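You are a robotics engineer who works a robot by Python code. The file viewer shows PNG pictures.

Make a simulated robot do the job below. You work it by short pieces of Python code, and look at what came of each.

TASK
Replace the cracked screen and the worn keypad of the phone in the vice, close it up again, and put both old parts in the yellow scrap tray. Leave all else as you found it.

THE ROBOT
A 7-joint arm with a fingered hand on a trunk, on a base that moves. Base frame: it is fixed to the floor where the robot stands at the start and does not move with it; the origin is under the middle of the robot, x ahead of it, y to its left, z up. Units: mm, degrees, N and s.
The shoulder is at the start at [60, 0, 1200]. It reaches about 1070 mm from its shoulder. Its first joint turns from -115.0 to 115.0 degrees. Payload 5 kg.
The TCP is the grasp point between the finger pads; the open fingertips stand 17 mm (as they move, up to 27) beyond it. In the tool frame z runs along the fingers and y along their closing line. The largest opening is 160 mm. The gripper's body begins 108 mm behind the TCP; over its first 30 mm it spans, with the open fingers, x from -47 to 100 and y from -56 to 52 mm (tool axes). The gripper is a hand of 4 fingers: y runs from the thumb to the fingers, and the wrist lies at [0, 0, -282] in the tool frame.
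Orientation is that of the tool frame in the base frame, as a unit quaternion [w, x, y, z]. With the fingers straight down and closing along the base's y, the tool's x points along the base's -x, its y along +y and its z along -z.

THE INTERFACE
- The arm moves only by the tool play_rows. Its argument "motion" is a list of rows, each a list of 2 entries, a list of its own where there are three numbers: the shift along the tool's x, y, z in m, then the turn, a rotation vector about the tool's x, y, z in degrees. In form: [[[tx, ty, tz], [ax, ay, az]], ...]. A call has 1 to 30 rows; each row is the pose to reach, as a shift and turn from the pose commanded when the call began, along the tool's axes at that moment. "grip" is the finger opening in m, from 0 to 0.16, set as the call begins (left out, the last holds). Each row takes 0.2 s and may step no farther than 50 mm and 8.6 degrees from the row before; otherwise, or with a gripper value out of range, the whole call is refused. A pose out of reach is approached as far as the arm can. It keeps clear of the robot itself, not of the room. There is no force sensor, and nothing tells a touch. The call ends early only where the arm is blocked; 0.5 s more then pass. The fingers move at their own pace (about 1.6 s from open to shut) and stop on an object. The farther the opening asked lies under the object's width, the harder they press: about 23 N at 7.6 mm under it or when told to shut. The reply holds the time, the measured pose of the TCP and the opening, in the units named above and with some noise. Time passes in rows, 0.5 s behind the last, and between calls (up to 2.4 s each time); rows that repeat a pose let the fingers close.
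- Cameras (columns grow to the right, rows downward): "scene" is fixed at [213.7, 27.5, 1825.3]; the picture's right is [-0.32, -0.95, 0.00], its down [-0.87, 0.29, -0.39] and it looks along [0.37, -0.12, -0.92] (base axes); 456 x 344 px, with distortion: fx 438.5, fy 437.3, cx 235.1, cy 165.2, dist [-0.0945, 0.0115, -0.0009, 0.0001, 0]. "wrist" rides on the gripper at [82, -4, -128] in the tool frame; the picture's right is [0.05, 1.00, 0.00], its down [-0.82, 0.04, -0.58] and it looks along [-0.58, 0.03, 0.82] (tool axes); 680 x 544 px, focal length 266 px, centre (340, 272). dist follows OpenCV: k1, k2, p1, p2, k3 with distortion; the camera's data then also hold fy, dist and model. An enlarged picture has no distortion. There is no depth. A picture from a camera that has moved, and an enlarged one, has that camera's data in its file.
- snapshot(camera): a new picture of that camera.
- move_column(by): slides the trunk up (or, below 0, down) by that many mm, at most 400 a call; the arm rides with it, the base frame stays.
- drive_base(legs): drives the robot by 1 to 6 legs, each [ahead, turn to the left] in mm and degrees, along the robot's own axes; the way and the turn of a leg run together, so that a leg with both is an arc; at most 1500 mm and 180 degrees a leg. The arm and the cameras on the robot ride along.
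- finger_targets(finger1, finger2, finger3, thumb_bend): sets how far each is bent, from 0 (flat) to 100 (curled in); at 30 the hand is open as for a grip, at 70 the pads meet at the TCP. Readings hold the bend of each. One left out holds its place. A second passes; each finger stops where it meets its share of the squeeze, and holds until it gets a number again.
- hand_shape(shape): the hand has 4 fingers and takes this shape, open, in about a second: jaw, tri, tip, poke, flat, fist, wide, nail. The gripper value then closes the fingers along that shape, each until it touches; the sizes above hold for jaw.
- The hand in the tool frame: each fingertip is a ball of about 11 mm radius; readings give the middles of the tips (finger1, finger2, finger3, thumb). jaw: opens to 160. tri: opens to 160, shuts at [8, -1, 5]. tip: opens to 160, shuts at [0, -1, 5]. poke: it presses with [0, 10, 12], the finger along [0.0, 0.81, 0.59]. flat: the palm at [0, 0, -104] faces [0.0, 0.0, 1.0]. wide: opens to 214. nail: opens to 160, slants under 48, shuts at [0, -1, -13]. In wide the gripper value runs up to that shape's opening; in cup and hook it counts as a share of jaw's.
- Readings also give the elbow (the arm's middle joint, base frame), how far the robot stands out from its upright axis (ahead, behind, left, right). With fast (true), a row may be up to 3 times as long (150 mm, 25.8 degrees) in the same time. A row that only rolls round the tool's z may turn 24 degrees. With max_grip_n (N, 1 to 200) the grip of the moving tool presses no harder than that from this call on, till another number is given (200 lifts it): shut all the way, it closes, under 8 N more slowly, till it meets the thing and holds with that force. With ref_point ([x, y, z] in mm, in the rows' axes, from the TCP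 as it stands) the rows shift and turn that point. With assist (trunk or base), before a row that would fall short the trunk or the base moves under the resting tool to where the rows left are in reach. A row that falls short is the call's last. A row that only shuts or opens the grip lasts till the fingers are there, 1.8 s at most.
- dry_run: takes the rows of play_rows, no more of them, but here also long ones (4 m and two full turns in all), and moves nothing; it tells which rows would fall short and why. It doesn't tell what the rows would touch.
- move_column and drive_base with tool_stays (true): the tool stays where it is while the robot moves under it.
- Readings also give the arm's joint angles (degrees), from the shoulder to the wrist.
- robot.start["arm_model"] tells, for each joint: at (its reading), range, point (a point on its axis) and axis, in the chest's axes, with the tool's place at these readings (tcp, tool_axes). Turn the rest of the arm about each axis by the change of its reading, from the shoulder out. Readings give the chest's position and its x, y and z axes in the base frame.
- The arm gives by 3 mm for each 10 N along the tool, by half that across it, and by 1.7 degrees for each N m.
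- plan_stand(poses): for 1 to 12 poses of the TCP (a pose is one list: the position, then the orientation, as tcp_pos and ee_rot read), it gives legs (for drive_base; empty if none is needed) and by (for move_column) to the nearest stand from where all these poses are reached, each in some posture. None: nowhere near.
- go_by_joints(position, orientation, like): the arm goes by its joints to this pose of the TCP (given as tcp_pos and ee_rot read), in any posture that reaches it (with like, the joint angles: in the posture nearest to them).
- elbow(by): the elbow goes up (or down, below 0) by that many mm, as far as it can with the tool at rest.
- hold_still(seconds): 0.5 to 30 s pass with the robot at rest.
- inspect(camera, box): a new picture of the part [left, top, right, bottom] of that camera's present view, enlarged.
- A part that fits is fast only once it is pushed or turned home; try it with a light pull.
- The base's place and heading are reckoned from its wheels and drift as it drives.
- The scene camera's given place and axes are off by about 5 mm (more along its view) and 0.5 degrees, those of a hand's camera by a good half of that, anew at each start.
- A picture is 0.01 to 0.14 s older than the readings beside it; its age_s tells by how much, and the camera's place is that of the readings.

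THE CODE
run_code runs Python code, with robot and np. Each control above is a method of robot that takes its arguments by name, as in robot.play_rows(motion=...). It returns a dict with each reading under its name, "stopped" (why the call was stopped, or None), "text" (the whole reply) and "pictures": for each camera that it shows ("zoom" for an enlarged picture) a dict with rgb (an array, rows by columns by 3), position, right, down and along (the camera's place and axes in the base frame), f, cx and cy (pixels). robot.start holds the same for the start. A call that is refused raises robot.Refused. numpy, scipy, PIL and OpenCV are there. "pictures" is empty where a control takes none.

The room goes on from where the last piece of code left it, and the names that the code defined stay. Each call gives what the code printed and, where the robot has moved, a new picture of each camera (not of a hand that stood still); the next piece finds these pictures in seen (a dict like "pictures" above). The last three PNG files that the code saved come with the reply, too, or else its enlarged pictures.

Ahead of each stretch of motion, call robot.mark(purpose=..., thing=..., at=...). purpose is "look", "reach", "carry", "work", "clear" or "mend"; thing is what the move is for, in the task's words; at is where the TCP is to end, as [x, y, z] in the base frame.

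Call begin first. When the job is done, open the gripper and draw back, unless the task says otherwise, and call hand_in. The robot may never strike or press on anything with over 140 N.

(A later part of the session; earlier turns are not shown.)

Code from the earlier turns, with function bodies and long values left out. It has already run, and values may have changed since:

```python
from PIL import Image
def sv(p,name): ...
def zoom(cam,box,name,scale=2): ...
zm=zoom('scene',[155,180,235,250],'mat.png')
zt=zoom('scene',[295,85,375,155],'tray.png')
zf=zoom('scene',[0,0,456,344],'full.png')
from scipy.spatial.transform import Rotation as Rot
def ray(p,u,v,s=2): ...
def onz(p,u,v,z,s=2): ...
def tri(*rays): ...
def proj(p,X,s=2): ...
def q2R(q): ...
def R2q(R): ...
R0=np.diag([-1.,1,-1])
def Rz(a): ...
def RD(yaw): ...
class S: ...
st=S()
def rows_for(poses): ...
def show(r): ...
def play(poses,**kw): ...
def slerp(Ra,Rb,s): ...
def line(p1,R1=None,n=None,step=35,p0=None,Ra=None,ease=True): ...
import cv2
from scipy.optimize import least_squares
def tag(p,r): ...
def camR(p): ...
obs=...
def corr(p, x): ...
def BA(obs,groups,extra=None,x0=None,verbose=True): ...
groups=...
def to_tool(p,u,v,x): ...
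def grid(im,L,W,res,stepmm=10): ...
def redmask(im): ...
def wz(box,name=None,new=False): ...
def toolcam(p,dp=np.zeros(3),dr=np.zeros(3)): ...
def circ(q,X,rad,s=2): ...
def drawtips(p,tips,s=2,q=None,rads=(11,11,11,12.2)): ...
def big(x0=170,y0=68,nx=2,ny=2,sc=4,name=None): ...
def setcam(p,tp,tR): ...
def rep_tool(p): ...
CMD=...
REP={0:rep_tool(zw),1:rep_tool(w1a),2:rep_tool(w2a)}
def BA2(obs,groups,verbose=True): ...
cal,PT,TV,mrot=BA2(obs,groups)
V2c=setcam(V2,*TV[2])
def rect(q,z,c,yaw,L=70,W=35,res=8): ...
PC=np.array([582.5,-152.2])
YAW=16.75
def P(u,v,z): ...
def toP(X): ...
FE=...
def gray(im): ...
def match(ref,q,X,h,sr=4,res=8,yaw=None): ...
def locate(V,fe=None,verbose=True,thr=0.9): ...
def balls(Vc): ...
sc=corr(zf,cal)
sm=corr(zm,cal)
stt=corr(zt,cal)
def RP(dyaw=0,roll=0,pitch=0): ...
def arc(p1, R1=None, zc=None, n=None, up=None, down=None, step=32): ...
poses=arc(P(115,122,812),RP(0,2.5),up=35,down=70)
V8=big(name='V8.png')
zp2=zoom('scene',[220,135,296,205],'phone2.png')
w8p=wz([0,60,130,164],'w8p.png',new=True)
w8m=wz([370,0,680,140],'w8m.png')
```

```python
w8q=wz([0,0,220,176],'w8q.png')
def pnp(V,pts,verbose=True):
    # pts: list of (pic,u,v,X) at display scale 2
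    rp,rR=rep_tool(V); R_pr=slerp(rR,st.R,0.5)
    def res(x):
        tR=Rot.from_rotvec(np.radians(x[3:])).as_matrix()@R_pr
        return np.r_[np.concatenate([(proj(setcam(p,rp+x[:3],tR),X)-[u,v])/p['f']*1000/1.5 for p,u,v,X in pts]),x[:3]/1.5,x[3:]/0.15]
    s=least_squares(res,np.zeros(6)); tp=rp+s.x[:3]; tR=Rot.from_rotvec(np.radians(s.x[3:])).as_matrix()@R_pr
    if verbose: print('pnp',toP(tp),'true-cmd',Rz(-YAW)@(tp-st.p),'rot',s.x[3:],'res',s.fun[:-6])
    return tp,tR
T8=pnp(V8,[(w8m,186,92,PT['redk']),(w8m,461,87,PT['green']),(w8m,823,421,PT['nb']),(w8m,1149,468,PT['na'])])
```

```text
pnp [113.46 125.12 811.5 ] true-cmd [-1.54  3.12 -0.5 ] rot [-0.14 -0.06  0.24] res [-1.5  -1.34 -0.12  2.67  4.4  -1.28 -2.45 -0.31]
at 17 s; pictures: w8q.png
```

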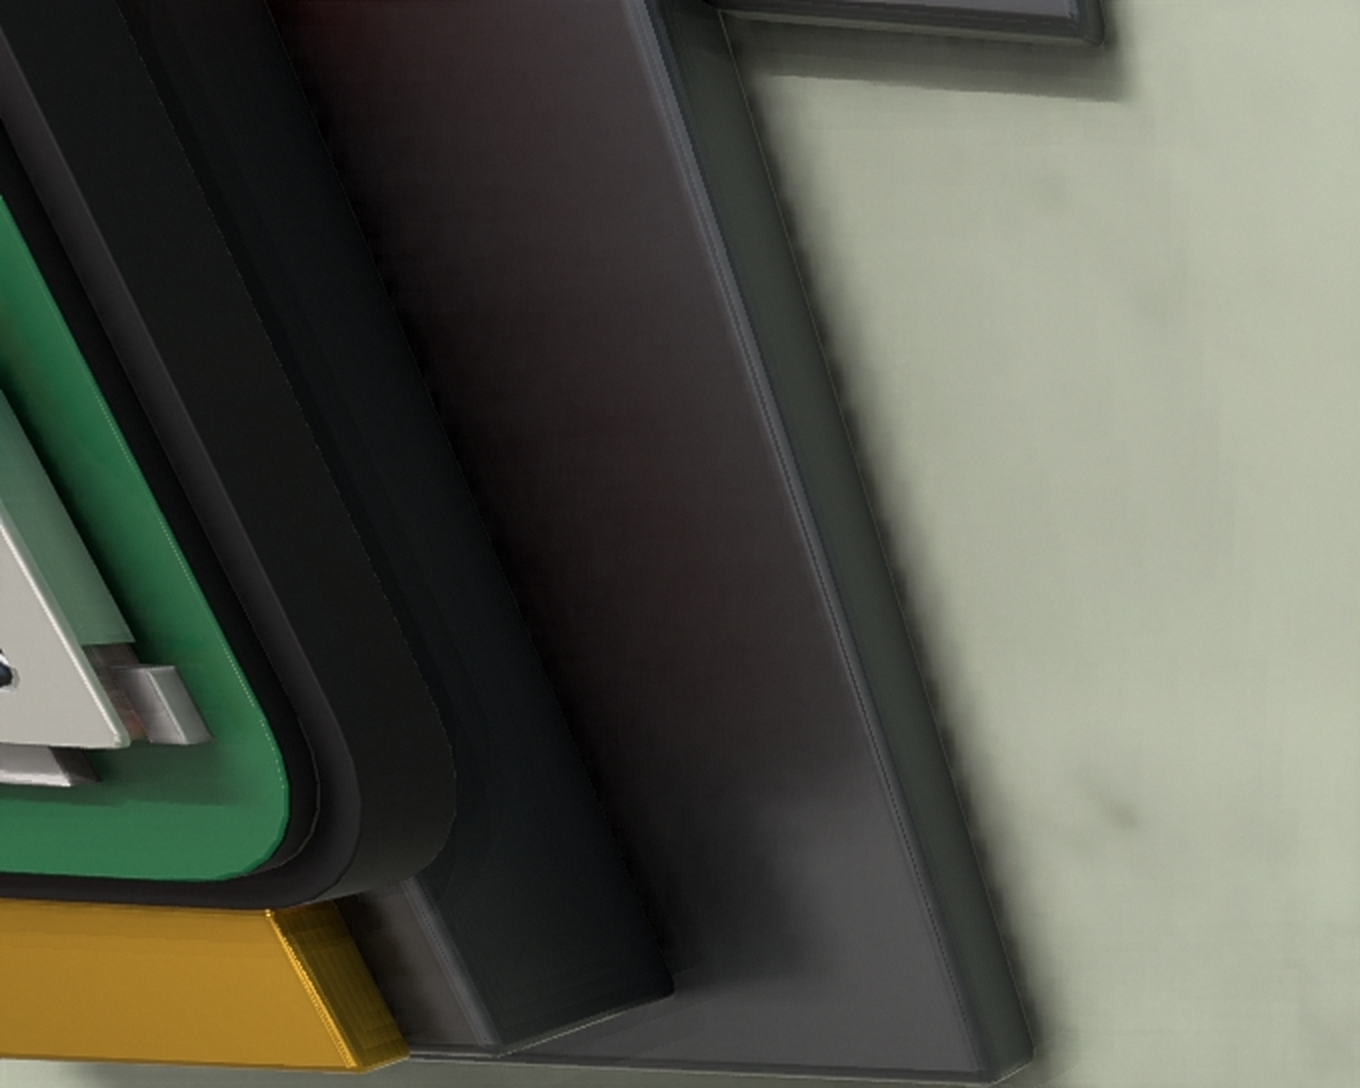

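```python
for p in (w8p,w8q,w8m): p['vid']=3
CMD[3]=(st.p.copy(),st.R.copy()); REP[3]=rep_tool(w8m)
for k,v in {'redk':(w8m,186,92),'green':(w8m,461,87),'nb':(w8m,823,421),'na':(w8m,1149,468),'pa':(w8q,986,1080)}.items(): obs[k].append(v)
obs['fr1']=[(zp2,284,215),(w8p,207,640)]
obs['br1']=[(zp2,258,166),(w8q,355,1070)]
cal_b,PT_b,TV_b,mrot_b=BA2(obs,groups,verbose=False)
print(mrot_b,toP(TV_b[3][0]),toP(TV_b[2][0]))
for k in ('pa','pb','pc','pd','crack','slot','kx1','fr1','br1','green','redk','nb','na','nd'): print(k,toP(PT_b[k]), toP(PT[k]) if k in PT else '')
dRb=Rot.from_rotvec(np.radians(mrot_b)).as_matrix()
def atv(p,T,u,v,vv):
    o,d=ray(setcam(p,*T),u,v); o=toP(o); d=Rz(-YAW)@d; return o+d*(vv-o[1])/d[1]
T=(TV_b[3][0],TV_b[3][1]@dRb)
va=toP(PT_b['pa'])[1]
print('plate top/bottom',atv(w8q,T,986,1080,va),atv(w8q,T,1033,1056,va))
dv0=va-37.5
print('body ledge',atv(w8p,T,430,230,24+dv0),'body bottom',atv(w8p,T,590,230,24+dv0))
print('pcb edge',atv(w8p,T,272,230,22+dv0),'step bottom',atv(w8p,T,330,230,22+dv0))
print('frame top',atv(w8p,T,110,440,17.5+dv0),'skirt bottom',atv(w8p,T,228,458,17.5+dv0))
print('rib top',atv(w8p,T,255,512,18.5+dv0),'rib bottom',atv(w8p,T,299,501,18.5+dv0))
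```

```text
[0.11 0.05 0.14] [113.95 123.12 811.44] [  0.88   1.79 869.84]
pa [ 71.76  36.73 807.36] [ 70.82  37.83 807.72]
pb [ 71.49 -38.52 807.36] [ 70.83 -37.28 807.71]
pc [-70.9  -38.14 807.37] [-71.29 -37.34 807.72]
pd [-70.75  36.6  807.37] [-71.34  37.29 807.72]
crack [ 33.78  -5.99 837.99] [ 33.43  -5.02 837.75]
slot [ 50.59  -1.08 841.03] [ 50.25  -0.05 840.79]
kx1 [-11.53   4.67 841.95] [-11.91   5.51 841.64]
fr1 [ 47.64  17.16 838.52] 
br1 [ 66.17  12.02 829.87] 
green [ 12.26 164.65 817.19] [ 11.58 165.93 817.09]
redk [ 13.79 143.06 817.19] [ 13.08 144.23 817.1 ]
nb [ 31.86 207.79 814.15] [ 30.71 209.01 814.53]
na [ 33.78 241.27 814.15] [ 32.56 242.23 814.5 ]
nd [ -6.02 243.19 814.16] [ -7.16 244.21 814.52]
plate top/bottom [ 71.85  36.73 807.42] [ 71.95  36.73 800.17]
body ledge [ 37.12  23.23 831.06] body bottom [ 37.09  23.23 825.13]
pcb edge [ 37.24  21.23 834.05] step bottom [ 37.23  21.23 832.14]
frame top [ 42.56  16.73 837.62] skirt bottom [ 43.18  16.73 834.31]
rib top [ 44.48  17.73 835.45] rib bottom [ 44.29  17.73 833.85]
at 17 s; pictures: none, as the robot has not moved
```

```python
r=play(line(P(115,122,800.8),n=3))
V9=big()
robot.mark(purpose='clear',thing='front cover of the phone',at=[float(x) for x in P(115,122,830)])
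Rr=st.R.copy()
r=play([(P(115,122,z),Rr) for z in (803,806,810,818,827,832)],grip=0.058)
print(r['shape'])
V10=big(name='V10.png')
```

```text
t 18.0 tcp [655.5, -1.3, 802.4] cmd [657.46  -2.23 800.8 ] err [-1.96  0.93  1.6 ] roterr [ 0.07 -0.12 -0.07] gap 135.8 stopped None
   tips [[30.0, 112.8, -5.7], [0.8, 31.4, -11.3], [-30.4, 120.9, -13.1], [0.4, -35.1, -13.0]] bend [10.0, 64.0, 5.0, 50.0]
t 19.8 tcp [657.5, -3.5, 831.4] cmd [657.46  -2.23 832.  ] err [ 0.04 -1.27 -0.6 ] roterr [ 0.07 -0.12 -0.07] gap 58.1 stopped None
   tips [[29.7, 122.1, -13.4], [-0.7, 40.5, -4.0], [-30.1, 124.5, -15.0], [-0.3, -41.6, -6.8]] bend [3.0, 57.0, 2.0, 42.0]
nail
at 20 s; pictures: scene, wrist, V10.png
```

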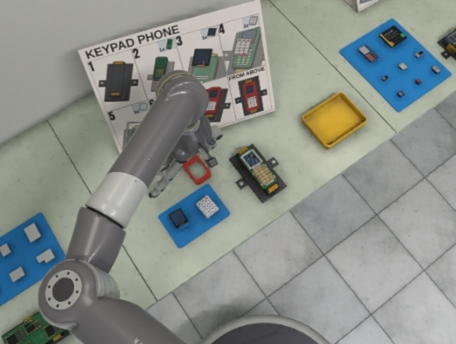

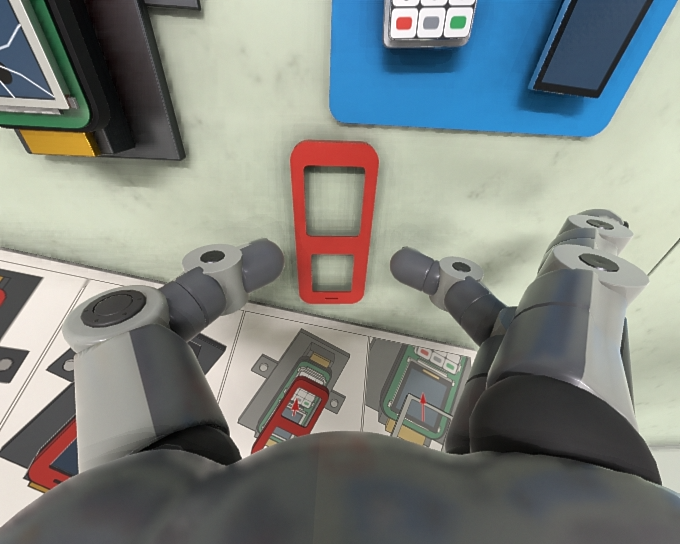

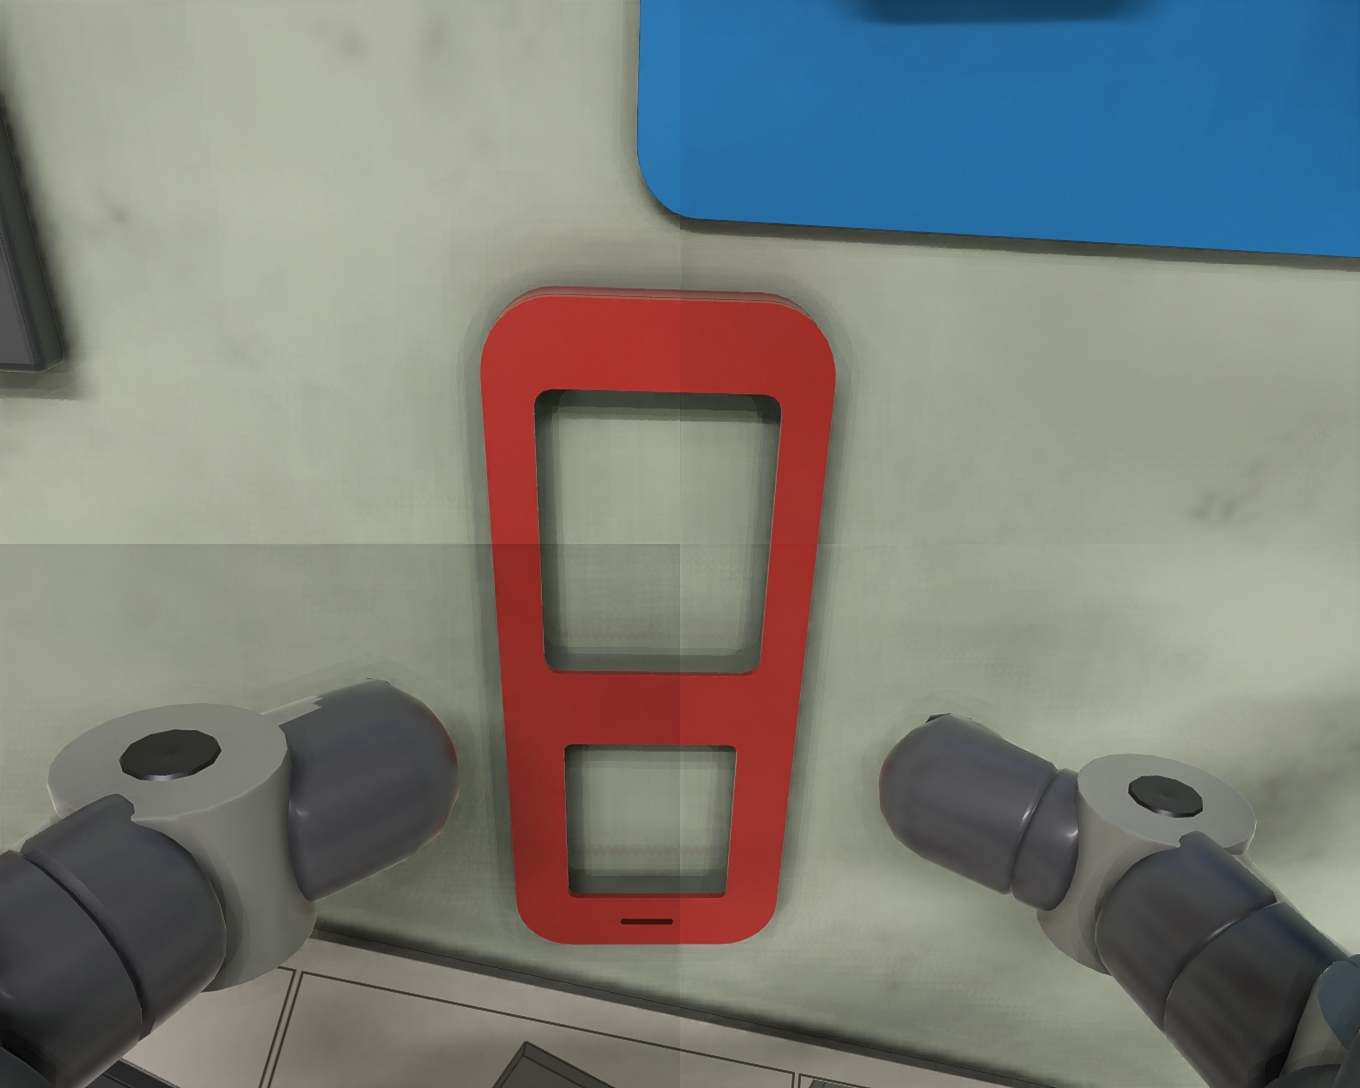

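```python
sp2=corr(zp2,cal)
for uv in [(284,215),(404,141),(498,259),(378,338)]: print(toP(onz(sp2,*uv,838.3)))
robot.mark(purpose='reach',thing='screen frame',at=[float(x) for x in P(27.5,0,832)])
poses=arc(P(27.5,0,852),RP(),up=45,down=25)
print([tuple(np.round(toP(p))) for p,R in poses])
r=play(poses,grip=0.046,max_grip_n=8)
V11=big(name='V11.png'); V11c=locate(V11); balls(V11c);
```

```text
[ 47.84  17.94 838.3 ]
[ 46.9  -18.57 838.3 ]
[  7.26 -18.52 838.3 ]
[  7.4   18.35 838.3 ]
[(np.float64(114.0), np.float64(121.0), np.float64(839.0)), (np.float64(107.0), np.float64(110.0), np.float64(853.0)), (np.float64(92.0), np.float64(90.0), np.float64(863.0)), (np.float64(74.0), np.float64(65.0), np.float64(868.0)), (np.float64(56.0), np.float64(39.0), np.float64(869.0)), (np.float64(40.0), np.float64(17.0), np.float64(865.0)), (np.float64(30.0), np.float64(3.0), np.float64(858.0)), (np.float64(28.0), np.float64(-0.0), np.float64(852.0))]
t 21.8 tcp [608.9, -144.3, 852.1] cmd [ 608.83 -144.27  852.  ] err [ 0.07 -0.03  0.1 ] roterr [-0.05  0.34  0.16] gap 47.6 stopped None
   tips [[30.1, 122.7, -14.3], [0.3, 33.9, -11.6], [-30.2, 124.2, -14.3], [-0.4, -35.5, -14.3]] bend [2.0, 62.0, 1.0, 47.0]
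located: phone uvz [ 26.74   0.84 852.16] true-cmd [-0.76  0.84  0.16] true-rep [-0.28  0.19 -0.35] rot-cmd [0.06 0.16 0.33] n 6 px [0.5 0.4 0.3 0.1 2.6 1.8]
balls f [ 26.28  34.72 863.8 ] t [ 27.39 -34.68 866.42] inner 23.72 -22.48 mid 0.62
at 22 s; pictures: scene, wrist, V11.png
```

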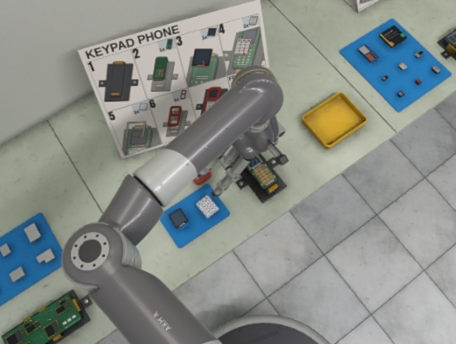

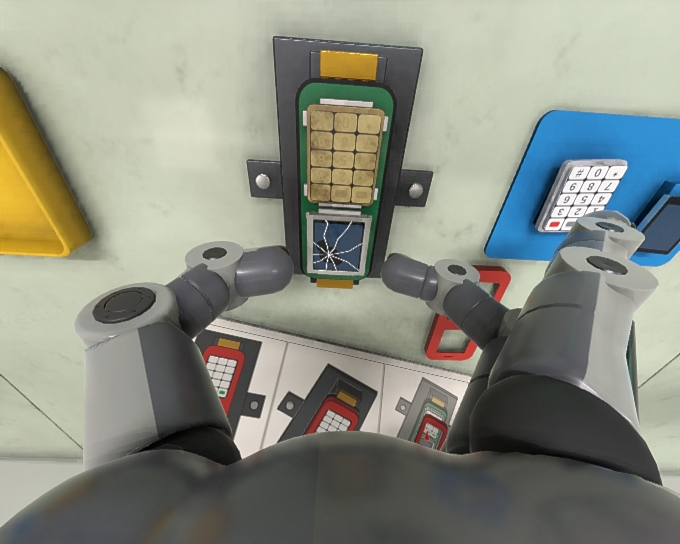

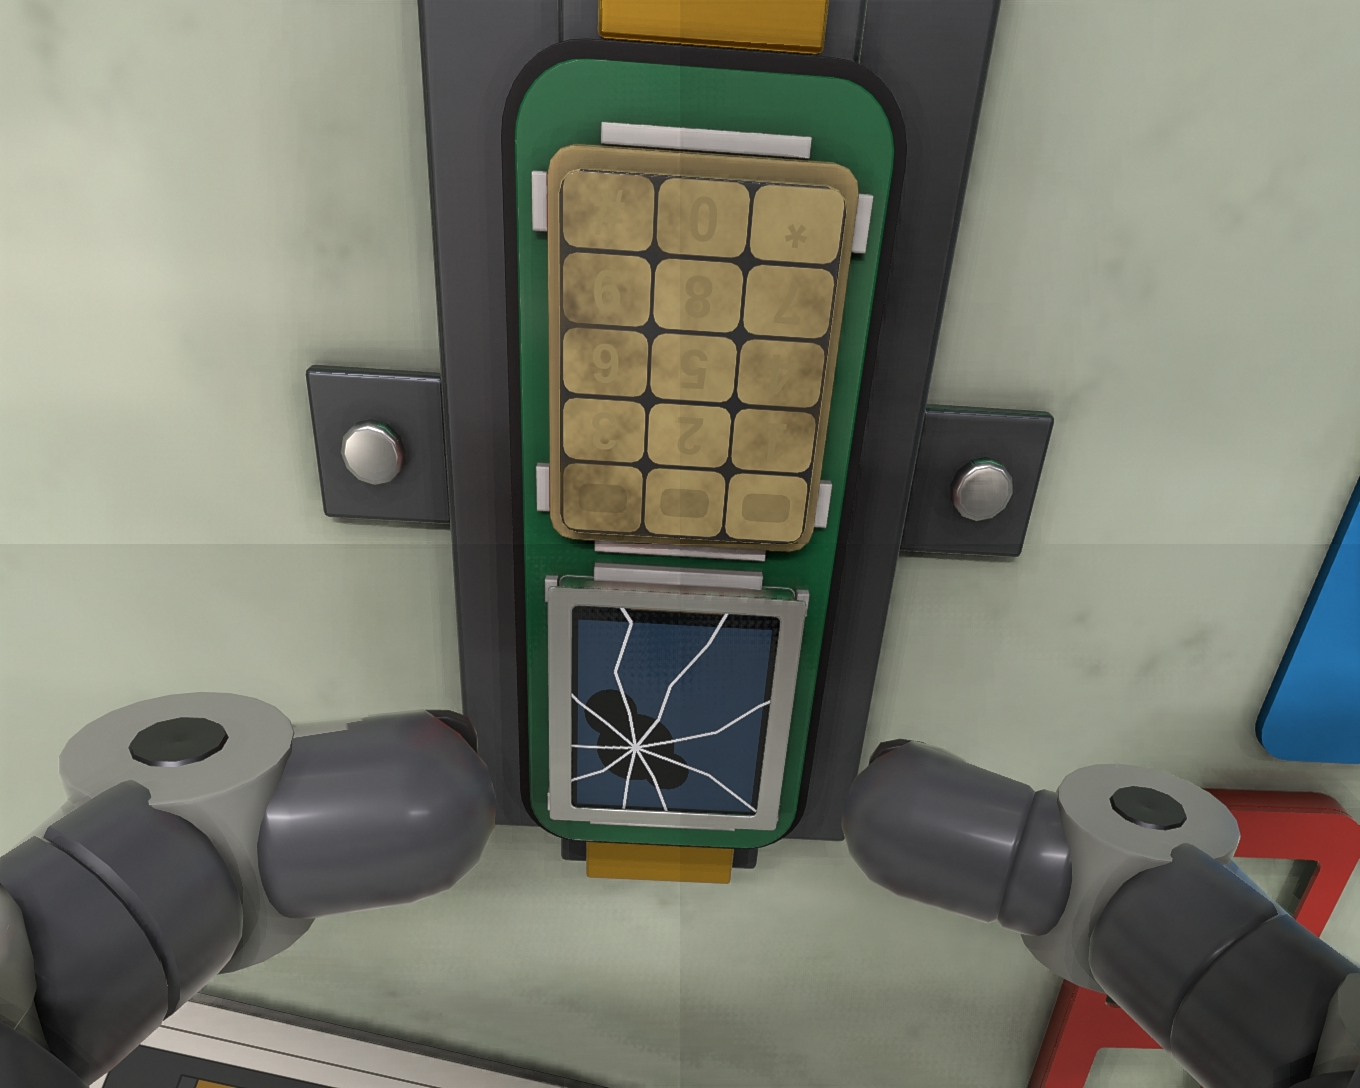

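```python
V11=big(170,0,2,3); V11c=locate(V11); balls(V11c)
A=rect(V11c,834,PC,YAW,L=60,W=26,res=10); B=rect(V11c,838.3,PC,YAW,L=60,W=26,res=10); Cc=rect(V11c,841.6,PC,YAW,L=60,W=26,res=10)
Image.fromarray(np.hstack([grid(x,60,26,10,5) for x in (A,B,Cc)])).save('rect.png')
w11=wz([285,195,395,283],'w11.png',new=True)
w11t=wz([250,235,420,310],'w11t.png')
```

```text
located: phone uvz [ 26.79   0.82 852.19] true-cmd [-0.71  0.82  0.19] true-rep [-0.24  0.18 -0.32] rot-cmd [0.06 0.21 0.31] n 8 px [0.2 0.2 0.2 0.4 0.4 0.1 2.5 1.8]
balls f [ 26.35  34.71 863.83] t [ 27.43 -34.69 866.45] inner 23.71 -22.49 mid 0.61
at 22 s; pictures: rect.png, w11.png, w11t.png
```

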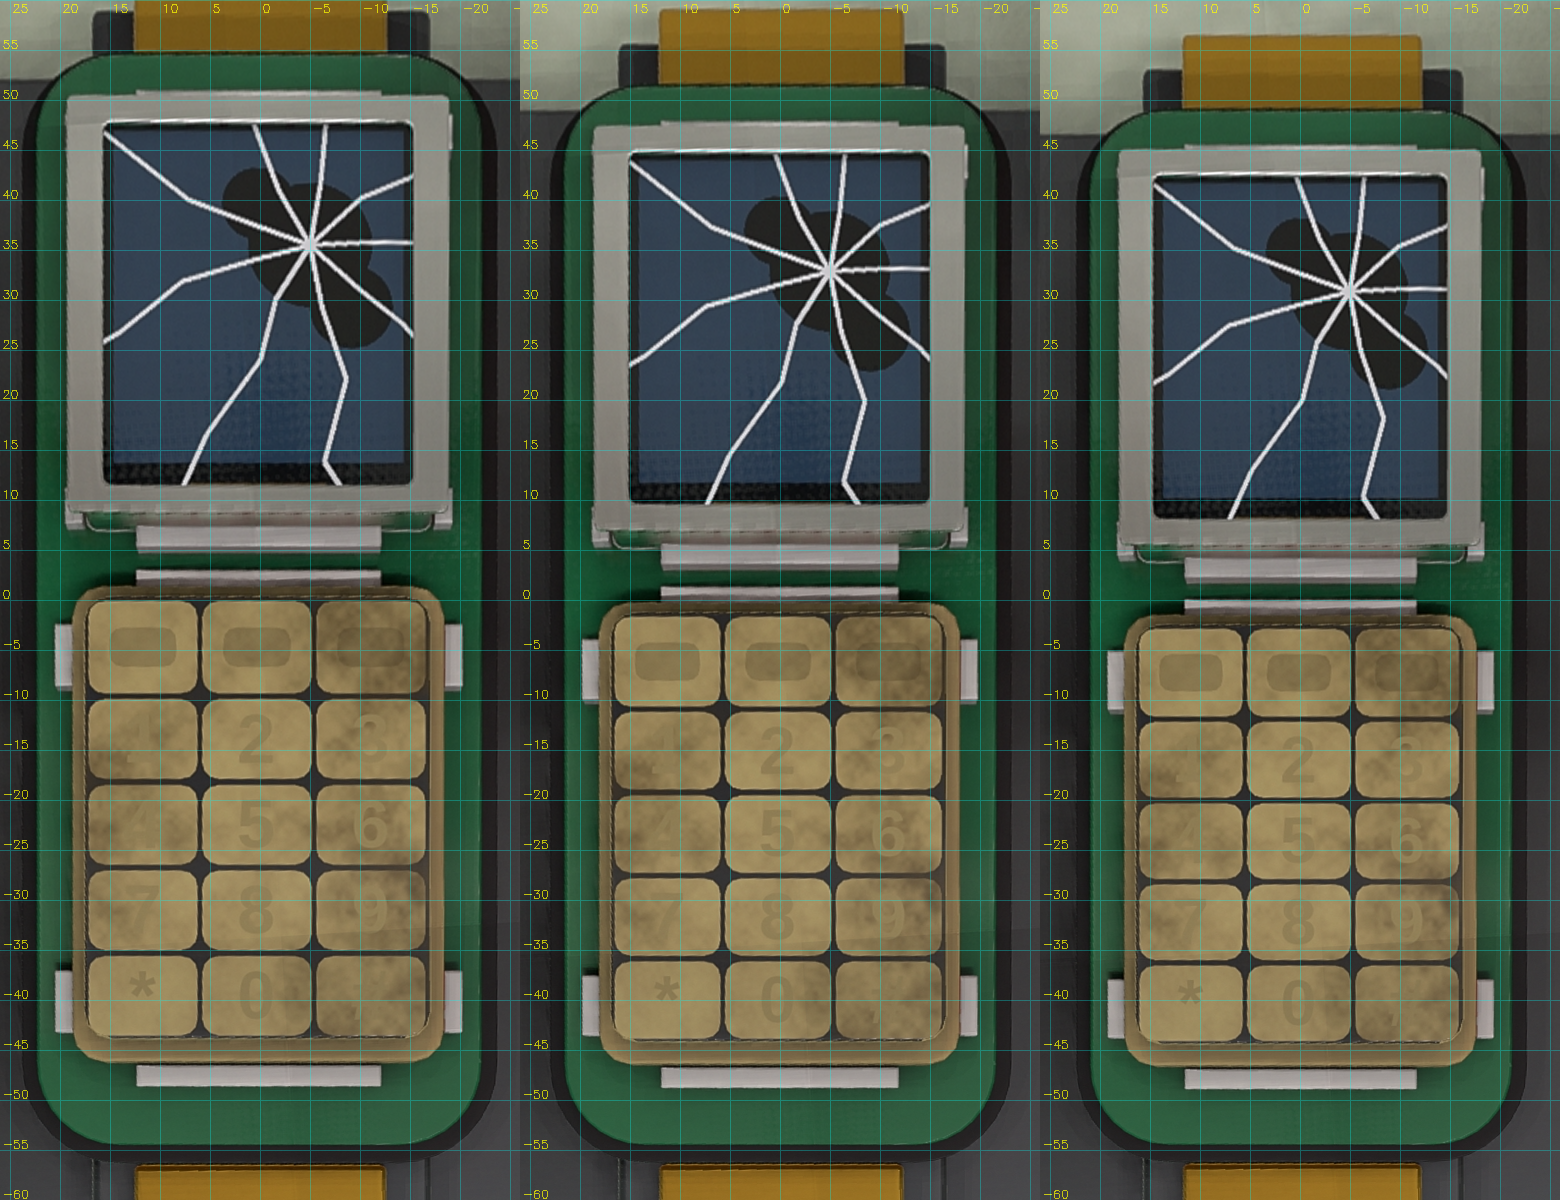

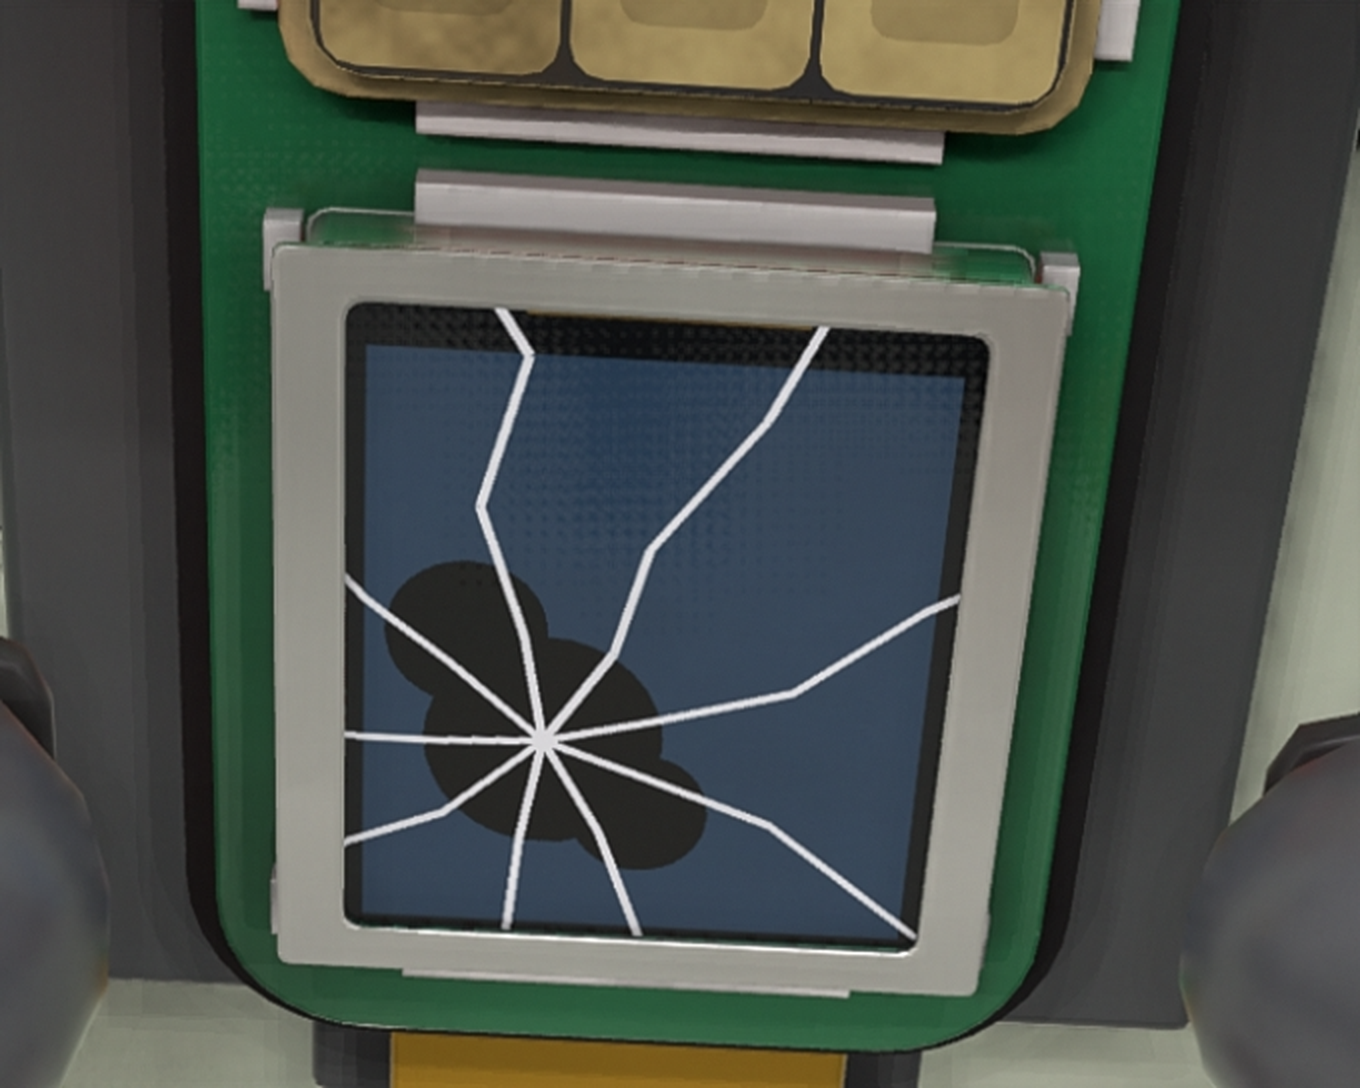

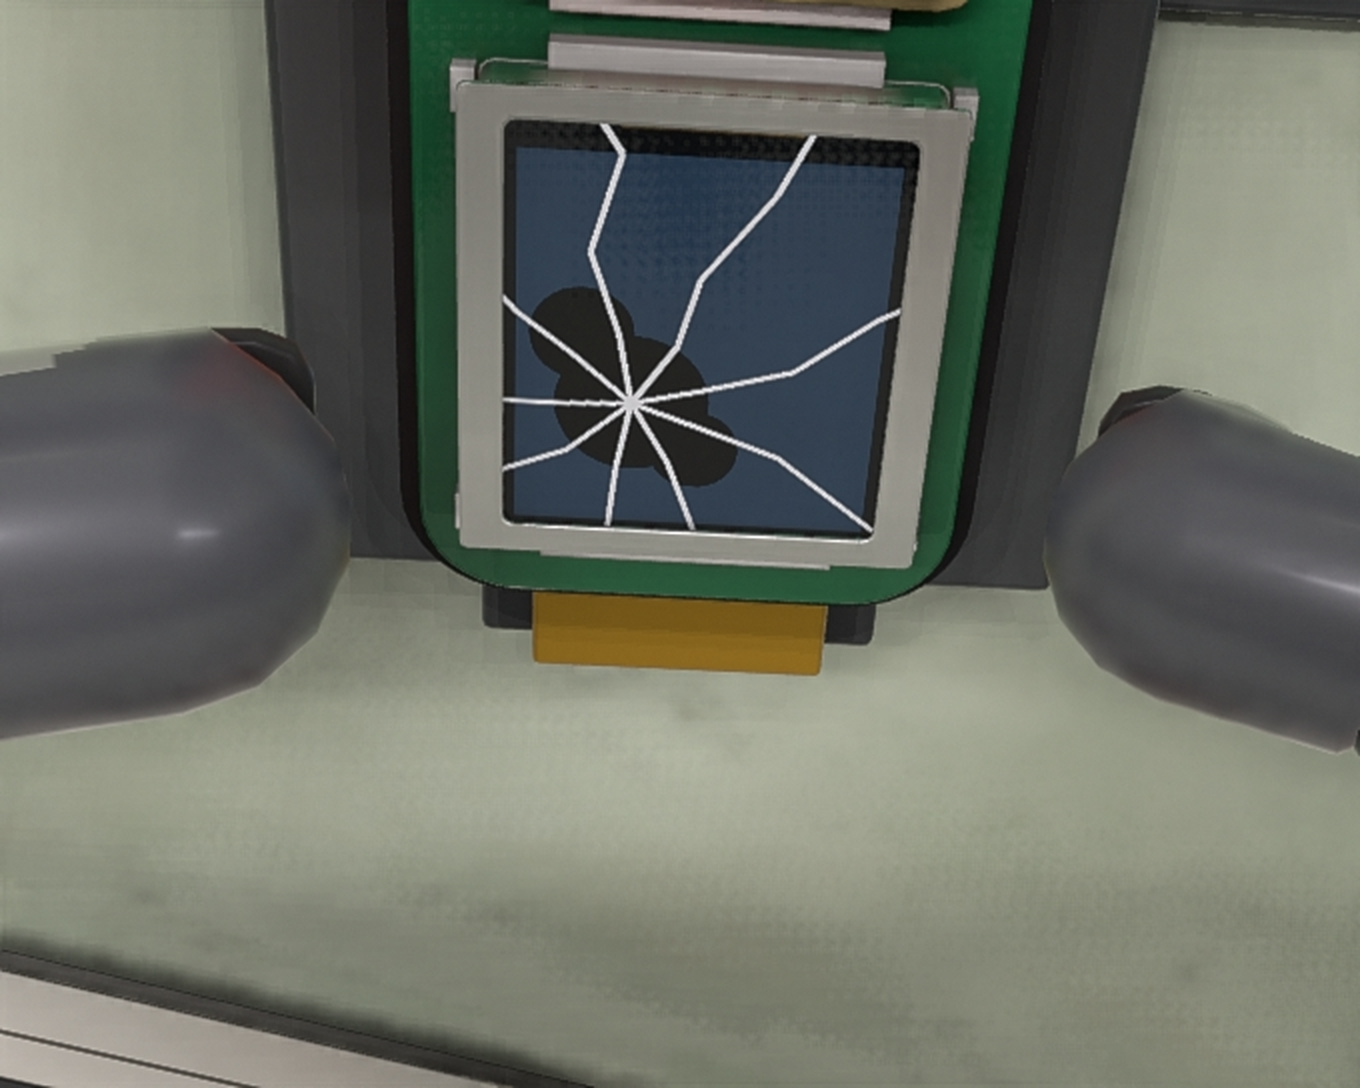

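```python
def intool(p,u,v,x=None,z=None,s=2):
    q=setcam(p,np.zeros(3),np.eye(3)); o,d=ray(q,u,v,s)
    return o+d*((x-o[0])/d[0] if x is not None else (z-o[2])/d[2])
for x in (4,5,6,7): print(x,'thumb nail',intool(w11t,255,328,x),intool(w11t,297,345,x),'finger nail',intool(w11t,1165,386,x),intool(w11t,1118,396,x))
print('edge',intool(w11t,314,400,z=-4),intool(w11t,1100,430,z=-3))
print('tip ext',intool(w11t,350,520,0),intool(w11t,1045,545,0))
print(robot.dry_run(motion=[[[0,0,0],[0,0,0]]])['text'], st.p)
ss=zoom('scene',[205,130,285,195],'ss.png')
```

```text
4 thumb nail [  4.   -32.86   5.33] [  4.   -29.52   3.22] finger nail [ 4.   32.55  3.28] [ 4.   28.88  1.57]
5 thumb nail [  5.   -32.48   3.6 ] [  5.   -29.19   1.52] finger nail [ 5.   32.08  1.58] [ 5.   28.46 -0.11]
6 thumb nail [  6.   -32.11   1.88] [  6.   -28.86  -0.18] finger nail [ 6.   31.61 -0.12] [ 6.   28.03 -1.79]
7 thumb nail [  7.   -31.73   0.15] [  7.   -28.53  -1.88] finger nail [ 7.   31.13 -1.82] [ 7.   27.61 -3.46]
edge [  3.98 -27.21  -4.  ] [ 3.92 26.93 -3.  ]
tip ext [  0.   -23.77 -12.36] [  0.    22.56 -11.62]
every row is in reach
fingertips at the last pose, as now bent (base frame): [[545.0, -35.0, 866.0], [599.0, -112.0, 864.0], [602.0, -17.0, 866.0], [619.0, -178.0, 866.0]] [ 608.83 -144.27  852.  ]
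at 22 s; pictures: scene, wrist, ss.png
```

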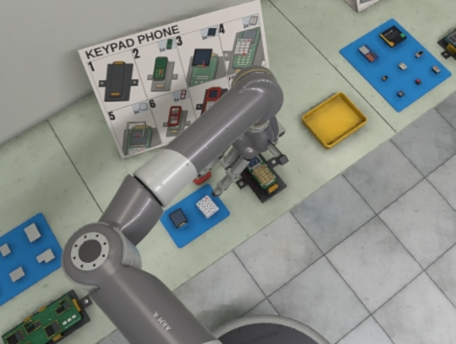

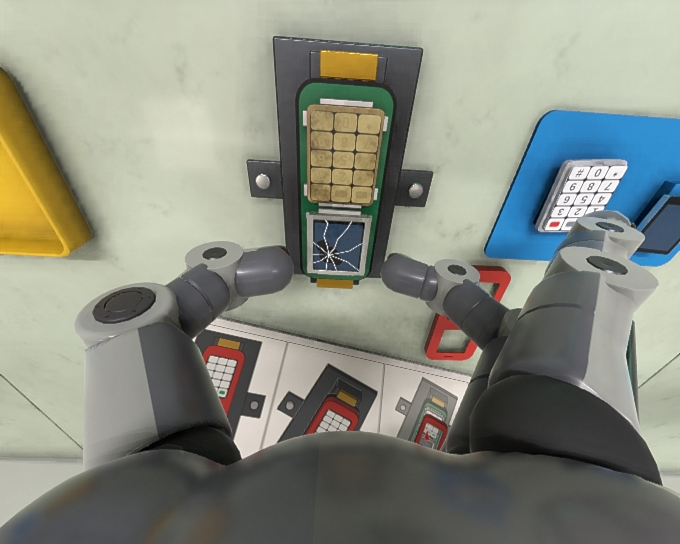

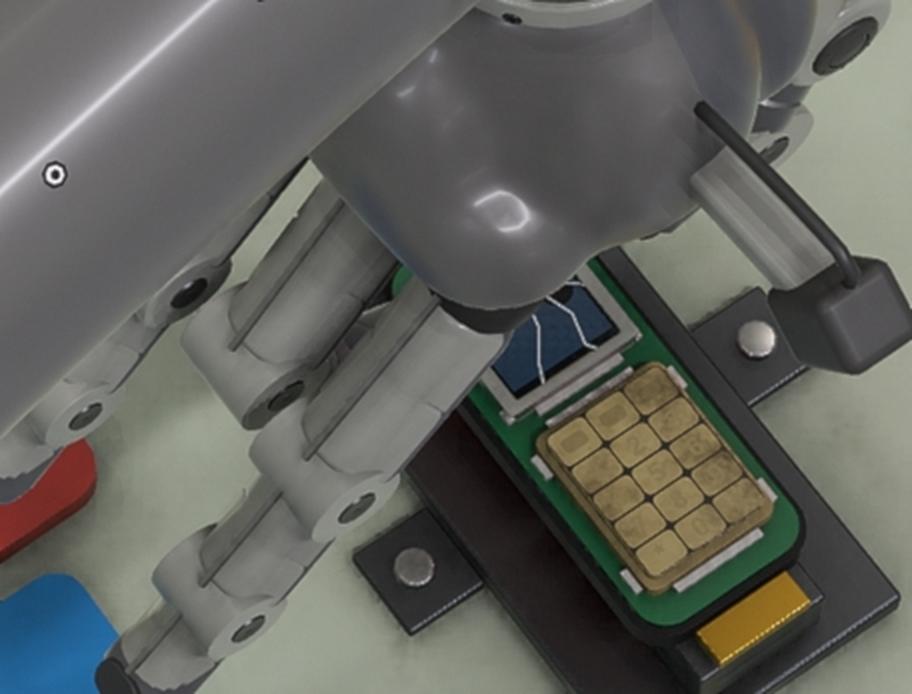

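```python
FE+= [(V11c,P(*a),h) for a,h in [((-47.6,12,835.5),2.5),((-47.6,-12,835.5),2.5),((-51.5,19,834),3),((-51.5,-19,834),3),((-11,59,803.7),5),((-11,-59,803.7),5),((0,50.2,805),6),((0,-50.2,805),6)]]
FE=[f for i,f in enumerate(FE) if i not in (10,11)]
r=play(line(P(27.9,-0.7,838.0),RP(),n=4),grip=0.035)
V12=big(170,0,2,3); V12c=locate(V12); balls(V12c)
w12=wz([270,205,410,317],'w12.png',new=True)
```

```text
t 23.1 tcp [609.5, -146.2, 838.8] cmd [ 609.42 -144.83  838.  ] err [ 0.08 -1.37  0.8 ] roterr [-0.15  0.21  0.16] gap 34.1 stopped None
   tips [[29.6, 120.9, -10.5], [-0.2, 26.4, -11.6], [-29.7, 121.9, -12.6], [0.6, -31.1, -14.7]] bend [4.0, 66.0, 4.0, 51.0]
located: phone uvz [ 26.8    0.27 838.13] true-cmd [-1.1   0.97  0.13] true-rep [-0.06  1.06 -0.15] rot-cmd [-0.02  0.22  0.26] n 16 px [0.5 0.4 0.1 0.1 0.1 0.3 2.4 1.6 0.2 0.3 0.2 0.1 0.2 0.1 0.6 0.3]
balls f [ 26.93  26.68 849.72] t [ 26.4  -30.82 852.85] inner 15.68 -18.62 mid -1.47
at 23 s; pictures: scene, wrist, w12.png
```

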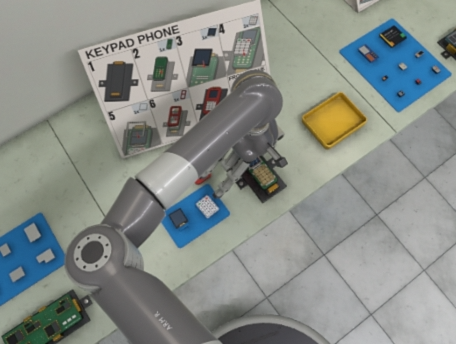

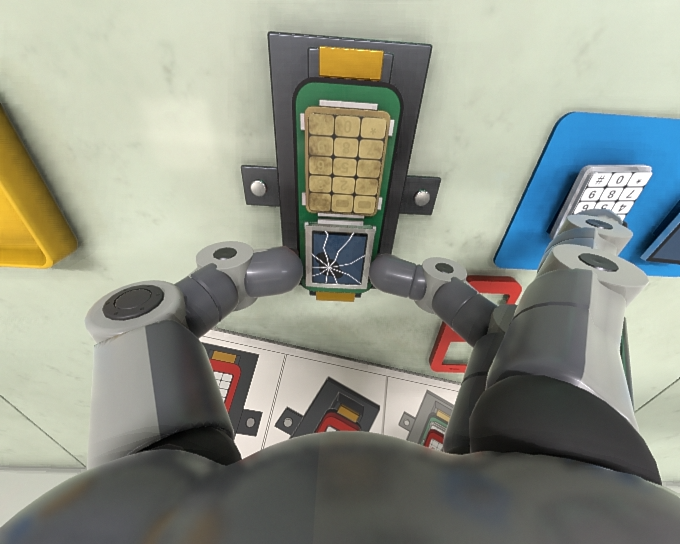

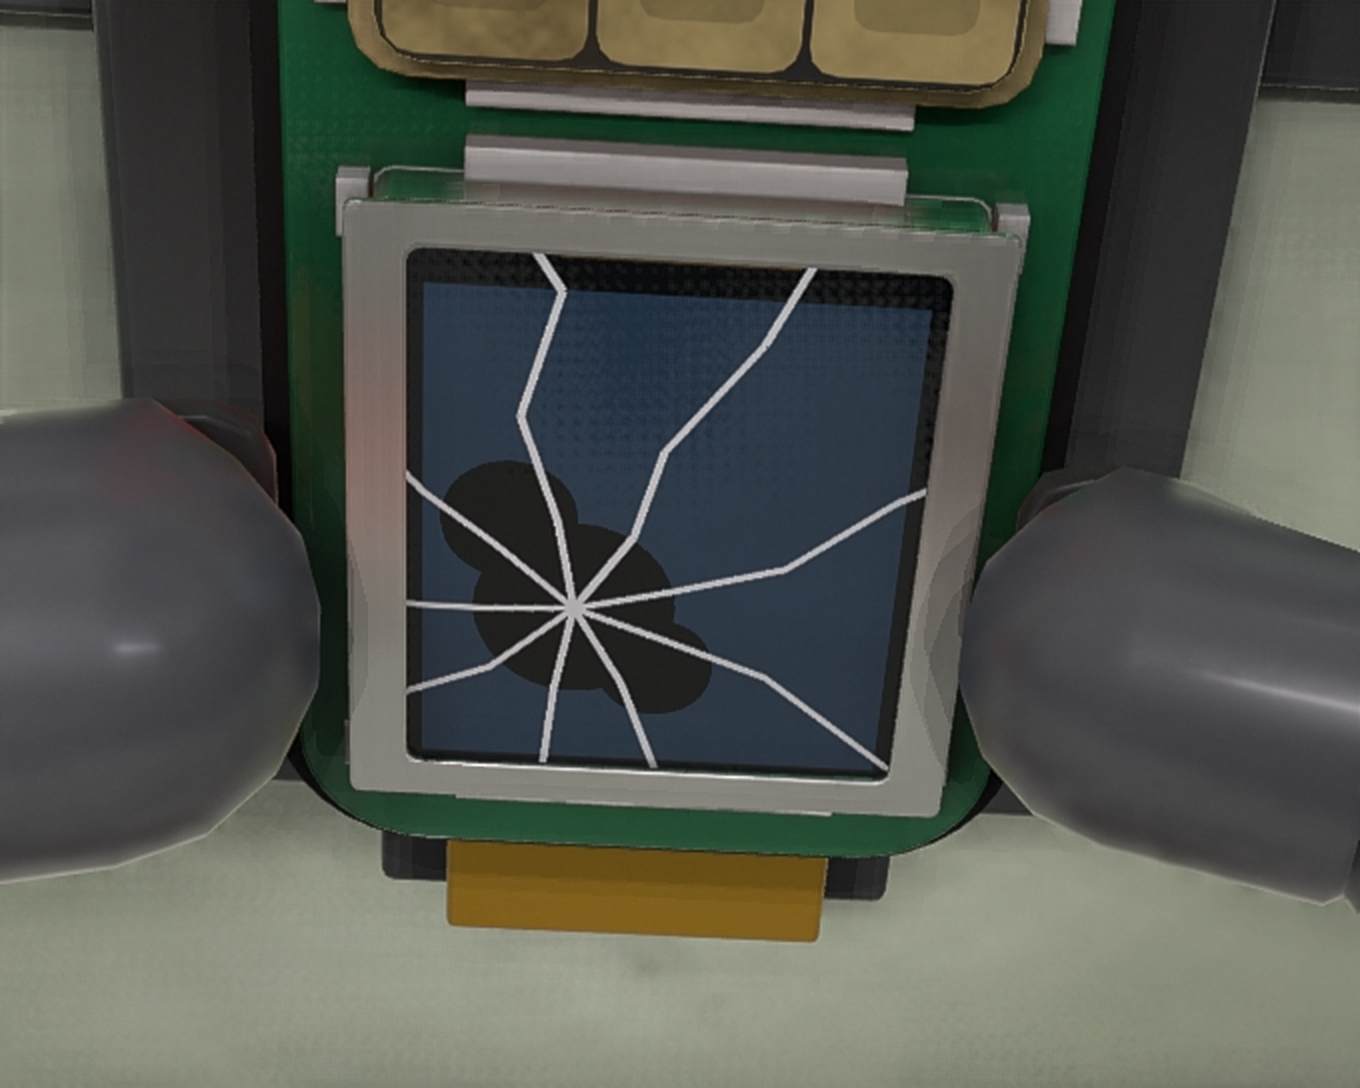

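```python
print('nail edges',intool(w12,276,490,z=-0.5),intool(w12,1017,525,z=0))
def imshift(a,b,box,sr=25):
    x0,y0,x1,y1=box; A=gray(a['rgb'])[y0:y1,x0:x1]; B=gray(b['rgb'])[y0-sr:y1+sr,x0-sr:x1+sr]
    c=cv2.matchTemplate(B,A,cv2.TM_CCOEFF_NORMED); _,mx,_,(j,i)=cv2.minMaxLoc(c)
    try:
        di=(c[i-1,j]-c[i+1,j])/(2*(c[i-1,j]-2*c[i,j]+c[i+1,j])); dj=(c[i,j-1]-c[i,j+1])/(2*(c[i,j-1]-2*c[i,j]+c[i,j+1]))
    except IndexError: di=dj=0
    return round(float(j+dj-sr),1),round(float(i+di-sr),1),round(mx,2)
r=play(line(P(28.2,0.3,834.3),RP(),n=2,ease=False))
V13=big(170,0,2,3); V13c=locate(V13); balls(V13c)
print('thumb',imshift(V12,V13,(300,1020,480,1150)),'finger',imshift(V12,V13,(850,1050,1020,1170)))
w13=wz([270,205,410,317],'w13.png',new=True)
```

```text
nail edges [  1.46 -22.76  -0.5 ] [ 1.13 20.46  0.  ]
t 24.0 tcp [608.7, -144.8, 835.2] cmd [ 609.42 -143.79  834.3 ] err [-0.72 -1.01  0.9 ] roterr [-0.15  0.21  0.16] gap 34.9 stopped None
   tips [[30.1, 119.2, -9.5], [0.0, 28.0, -12.4], [-29.5, 124.4, -15.1], [0.5, -30.7, -13.6]] bend [6.0, 66.0, 2.0, 51.0]
located: phone uvz [ 27.64   1.23 834.83] true-cmd [-0.56  0.93  0.53] true-rep [-0.26  1.08  0.22] rot-cmd [-0.05  0.25  0.27] n 16 px [0.4 0.4 0.2 0.1 0.1 0.2 2.6 1.8 0.2 0.2 0.1 0.2 0.2 0.1 0.5 0.3]
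balls f [ 27.56  29.24 847.21] t [ 27.35 -29.46 848.46] inner 18.24 -17.26 mid 0.49
thumb (2.6, -0.2, 0.99) finger (2.1, -0.2, 0.95)
at 24 s; pictures: scene, wrist, w13.png
```

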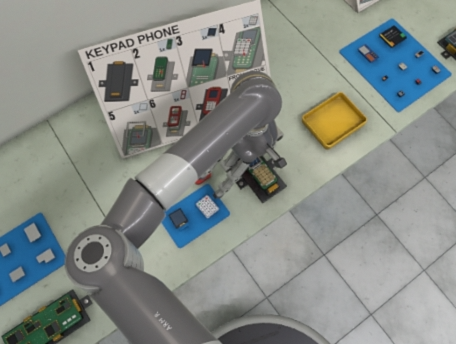

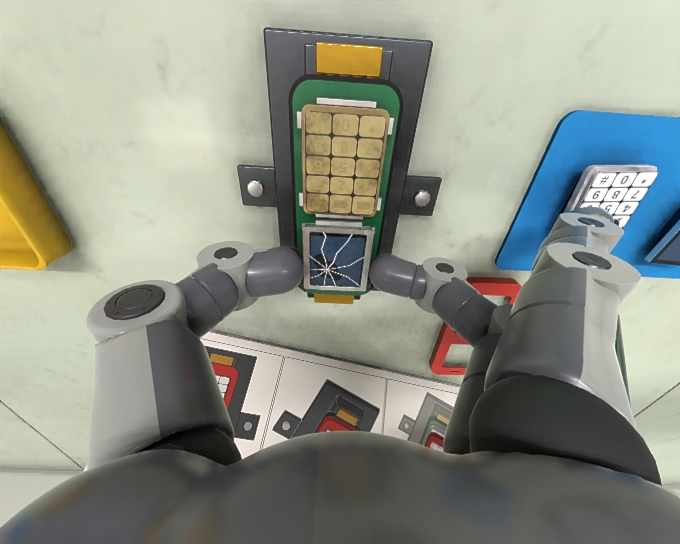

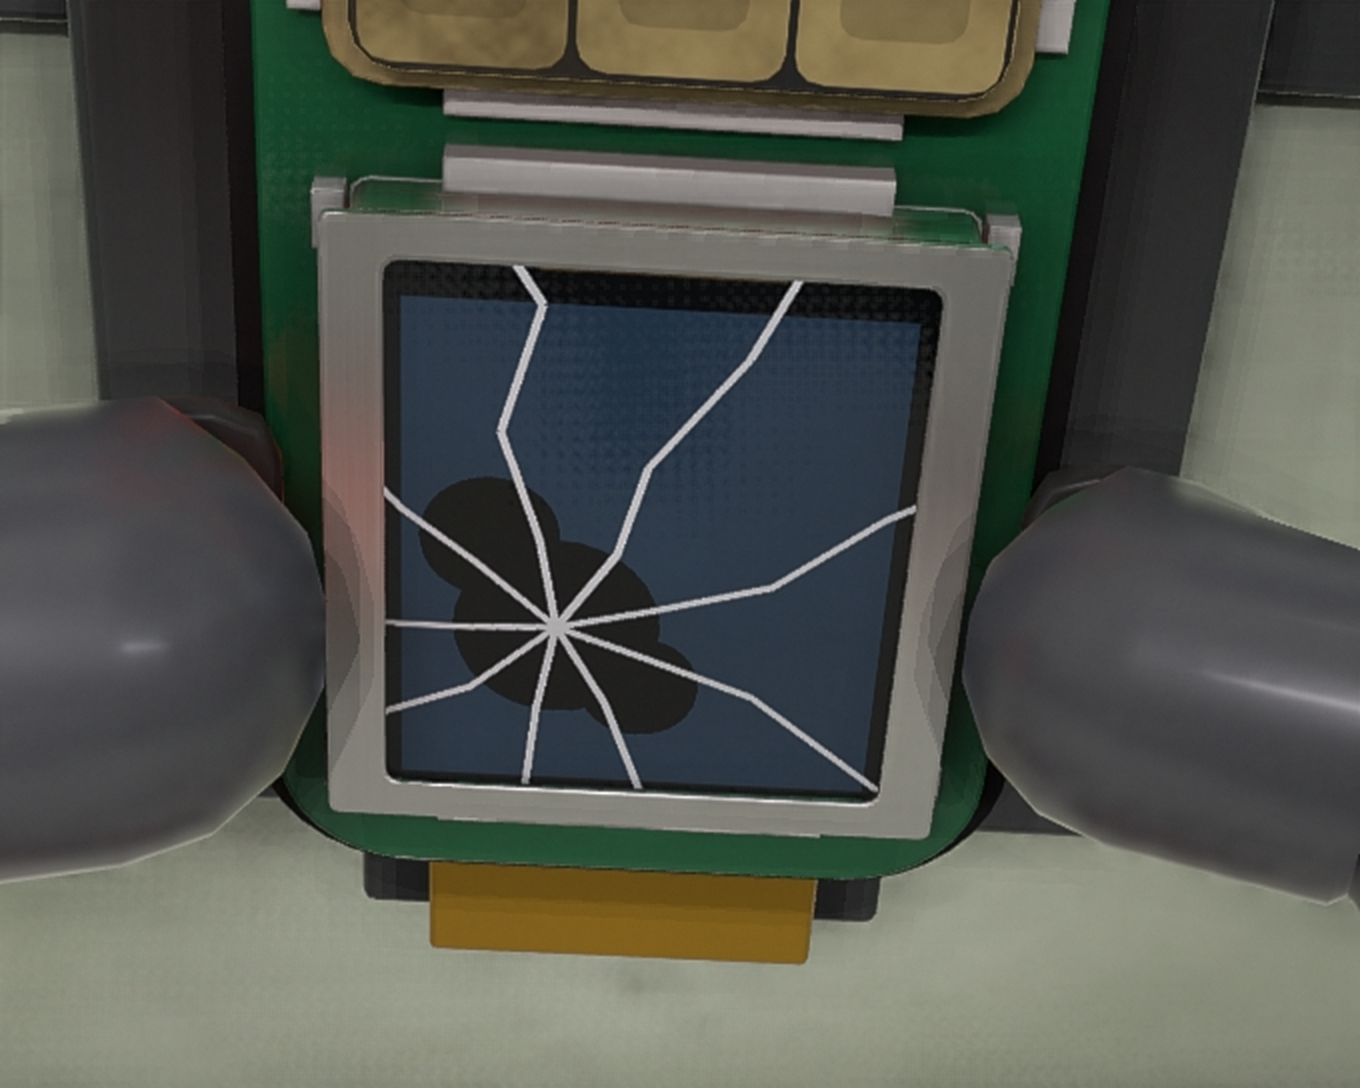

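```python
r=play(line(P(28.0,0.1,832.8),RP(),n=1,ease=False))
V14=big(170,0,2,3); V14c=locate(V14); balls(V14c)
print('thumb',imshift(V12,V14,(300,1020,480,1150)),'finger',imshift(V12,V14,(850,1050,1020,1170)))
w14=wz([270,205,410,317],'w14.png',new=True)
```

```text
t 24.6 tcp [609.3, -143.5, 834.2] cmd [ 609.28 -144.03  832.8 ] err [0.02 0.53 1.4 ] roterr [-0.15  0.21  0.16] gap 34.9 stopped None
   tips [[30.3, 122.9, -13.3], [0.0, 28.0, -12.4], [-29.5, 124.4, -15.1], [0.5, -30.7, -13.6]] bend [3.0, 66.0, 2.0, 51.0]
located: phone uvz [ 27.07   1.15 833.52] true-cmd [-0.93  1.05  0.72] true-rep [-0.11 -0.61  0.54] rot-cmd [-0.06  0.21  0.25] n 16 px [0.5 0.5 0.1 0.  0.1 0.1 2.5 1.7 0.2 0.3 0.3 0.1 0.2 0.1 0.6 0.4]
balls f [ 27.    29.17 845.89] t [ 26.76 -29.54 847.15] inner 18.17 -17.34 mid 0.42
thumb (2.5, 0.5, 0.99) finger (2.1, -0.1, 0.99)
at 25 s; pictures: scene, wrist, w14.png
```

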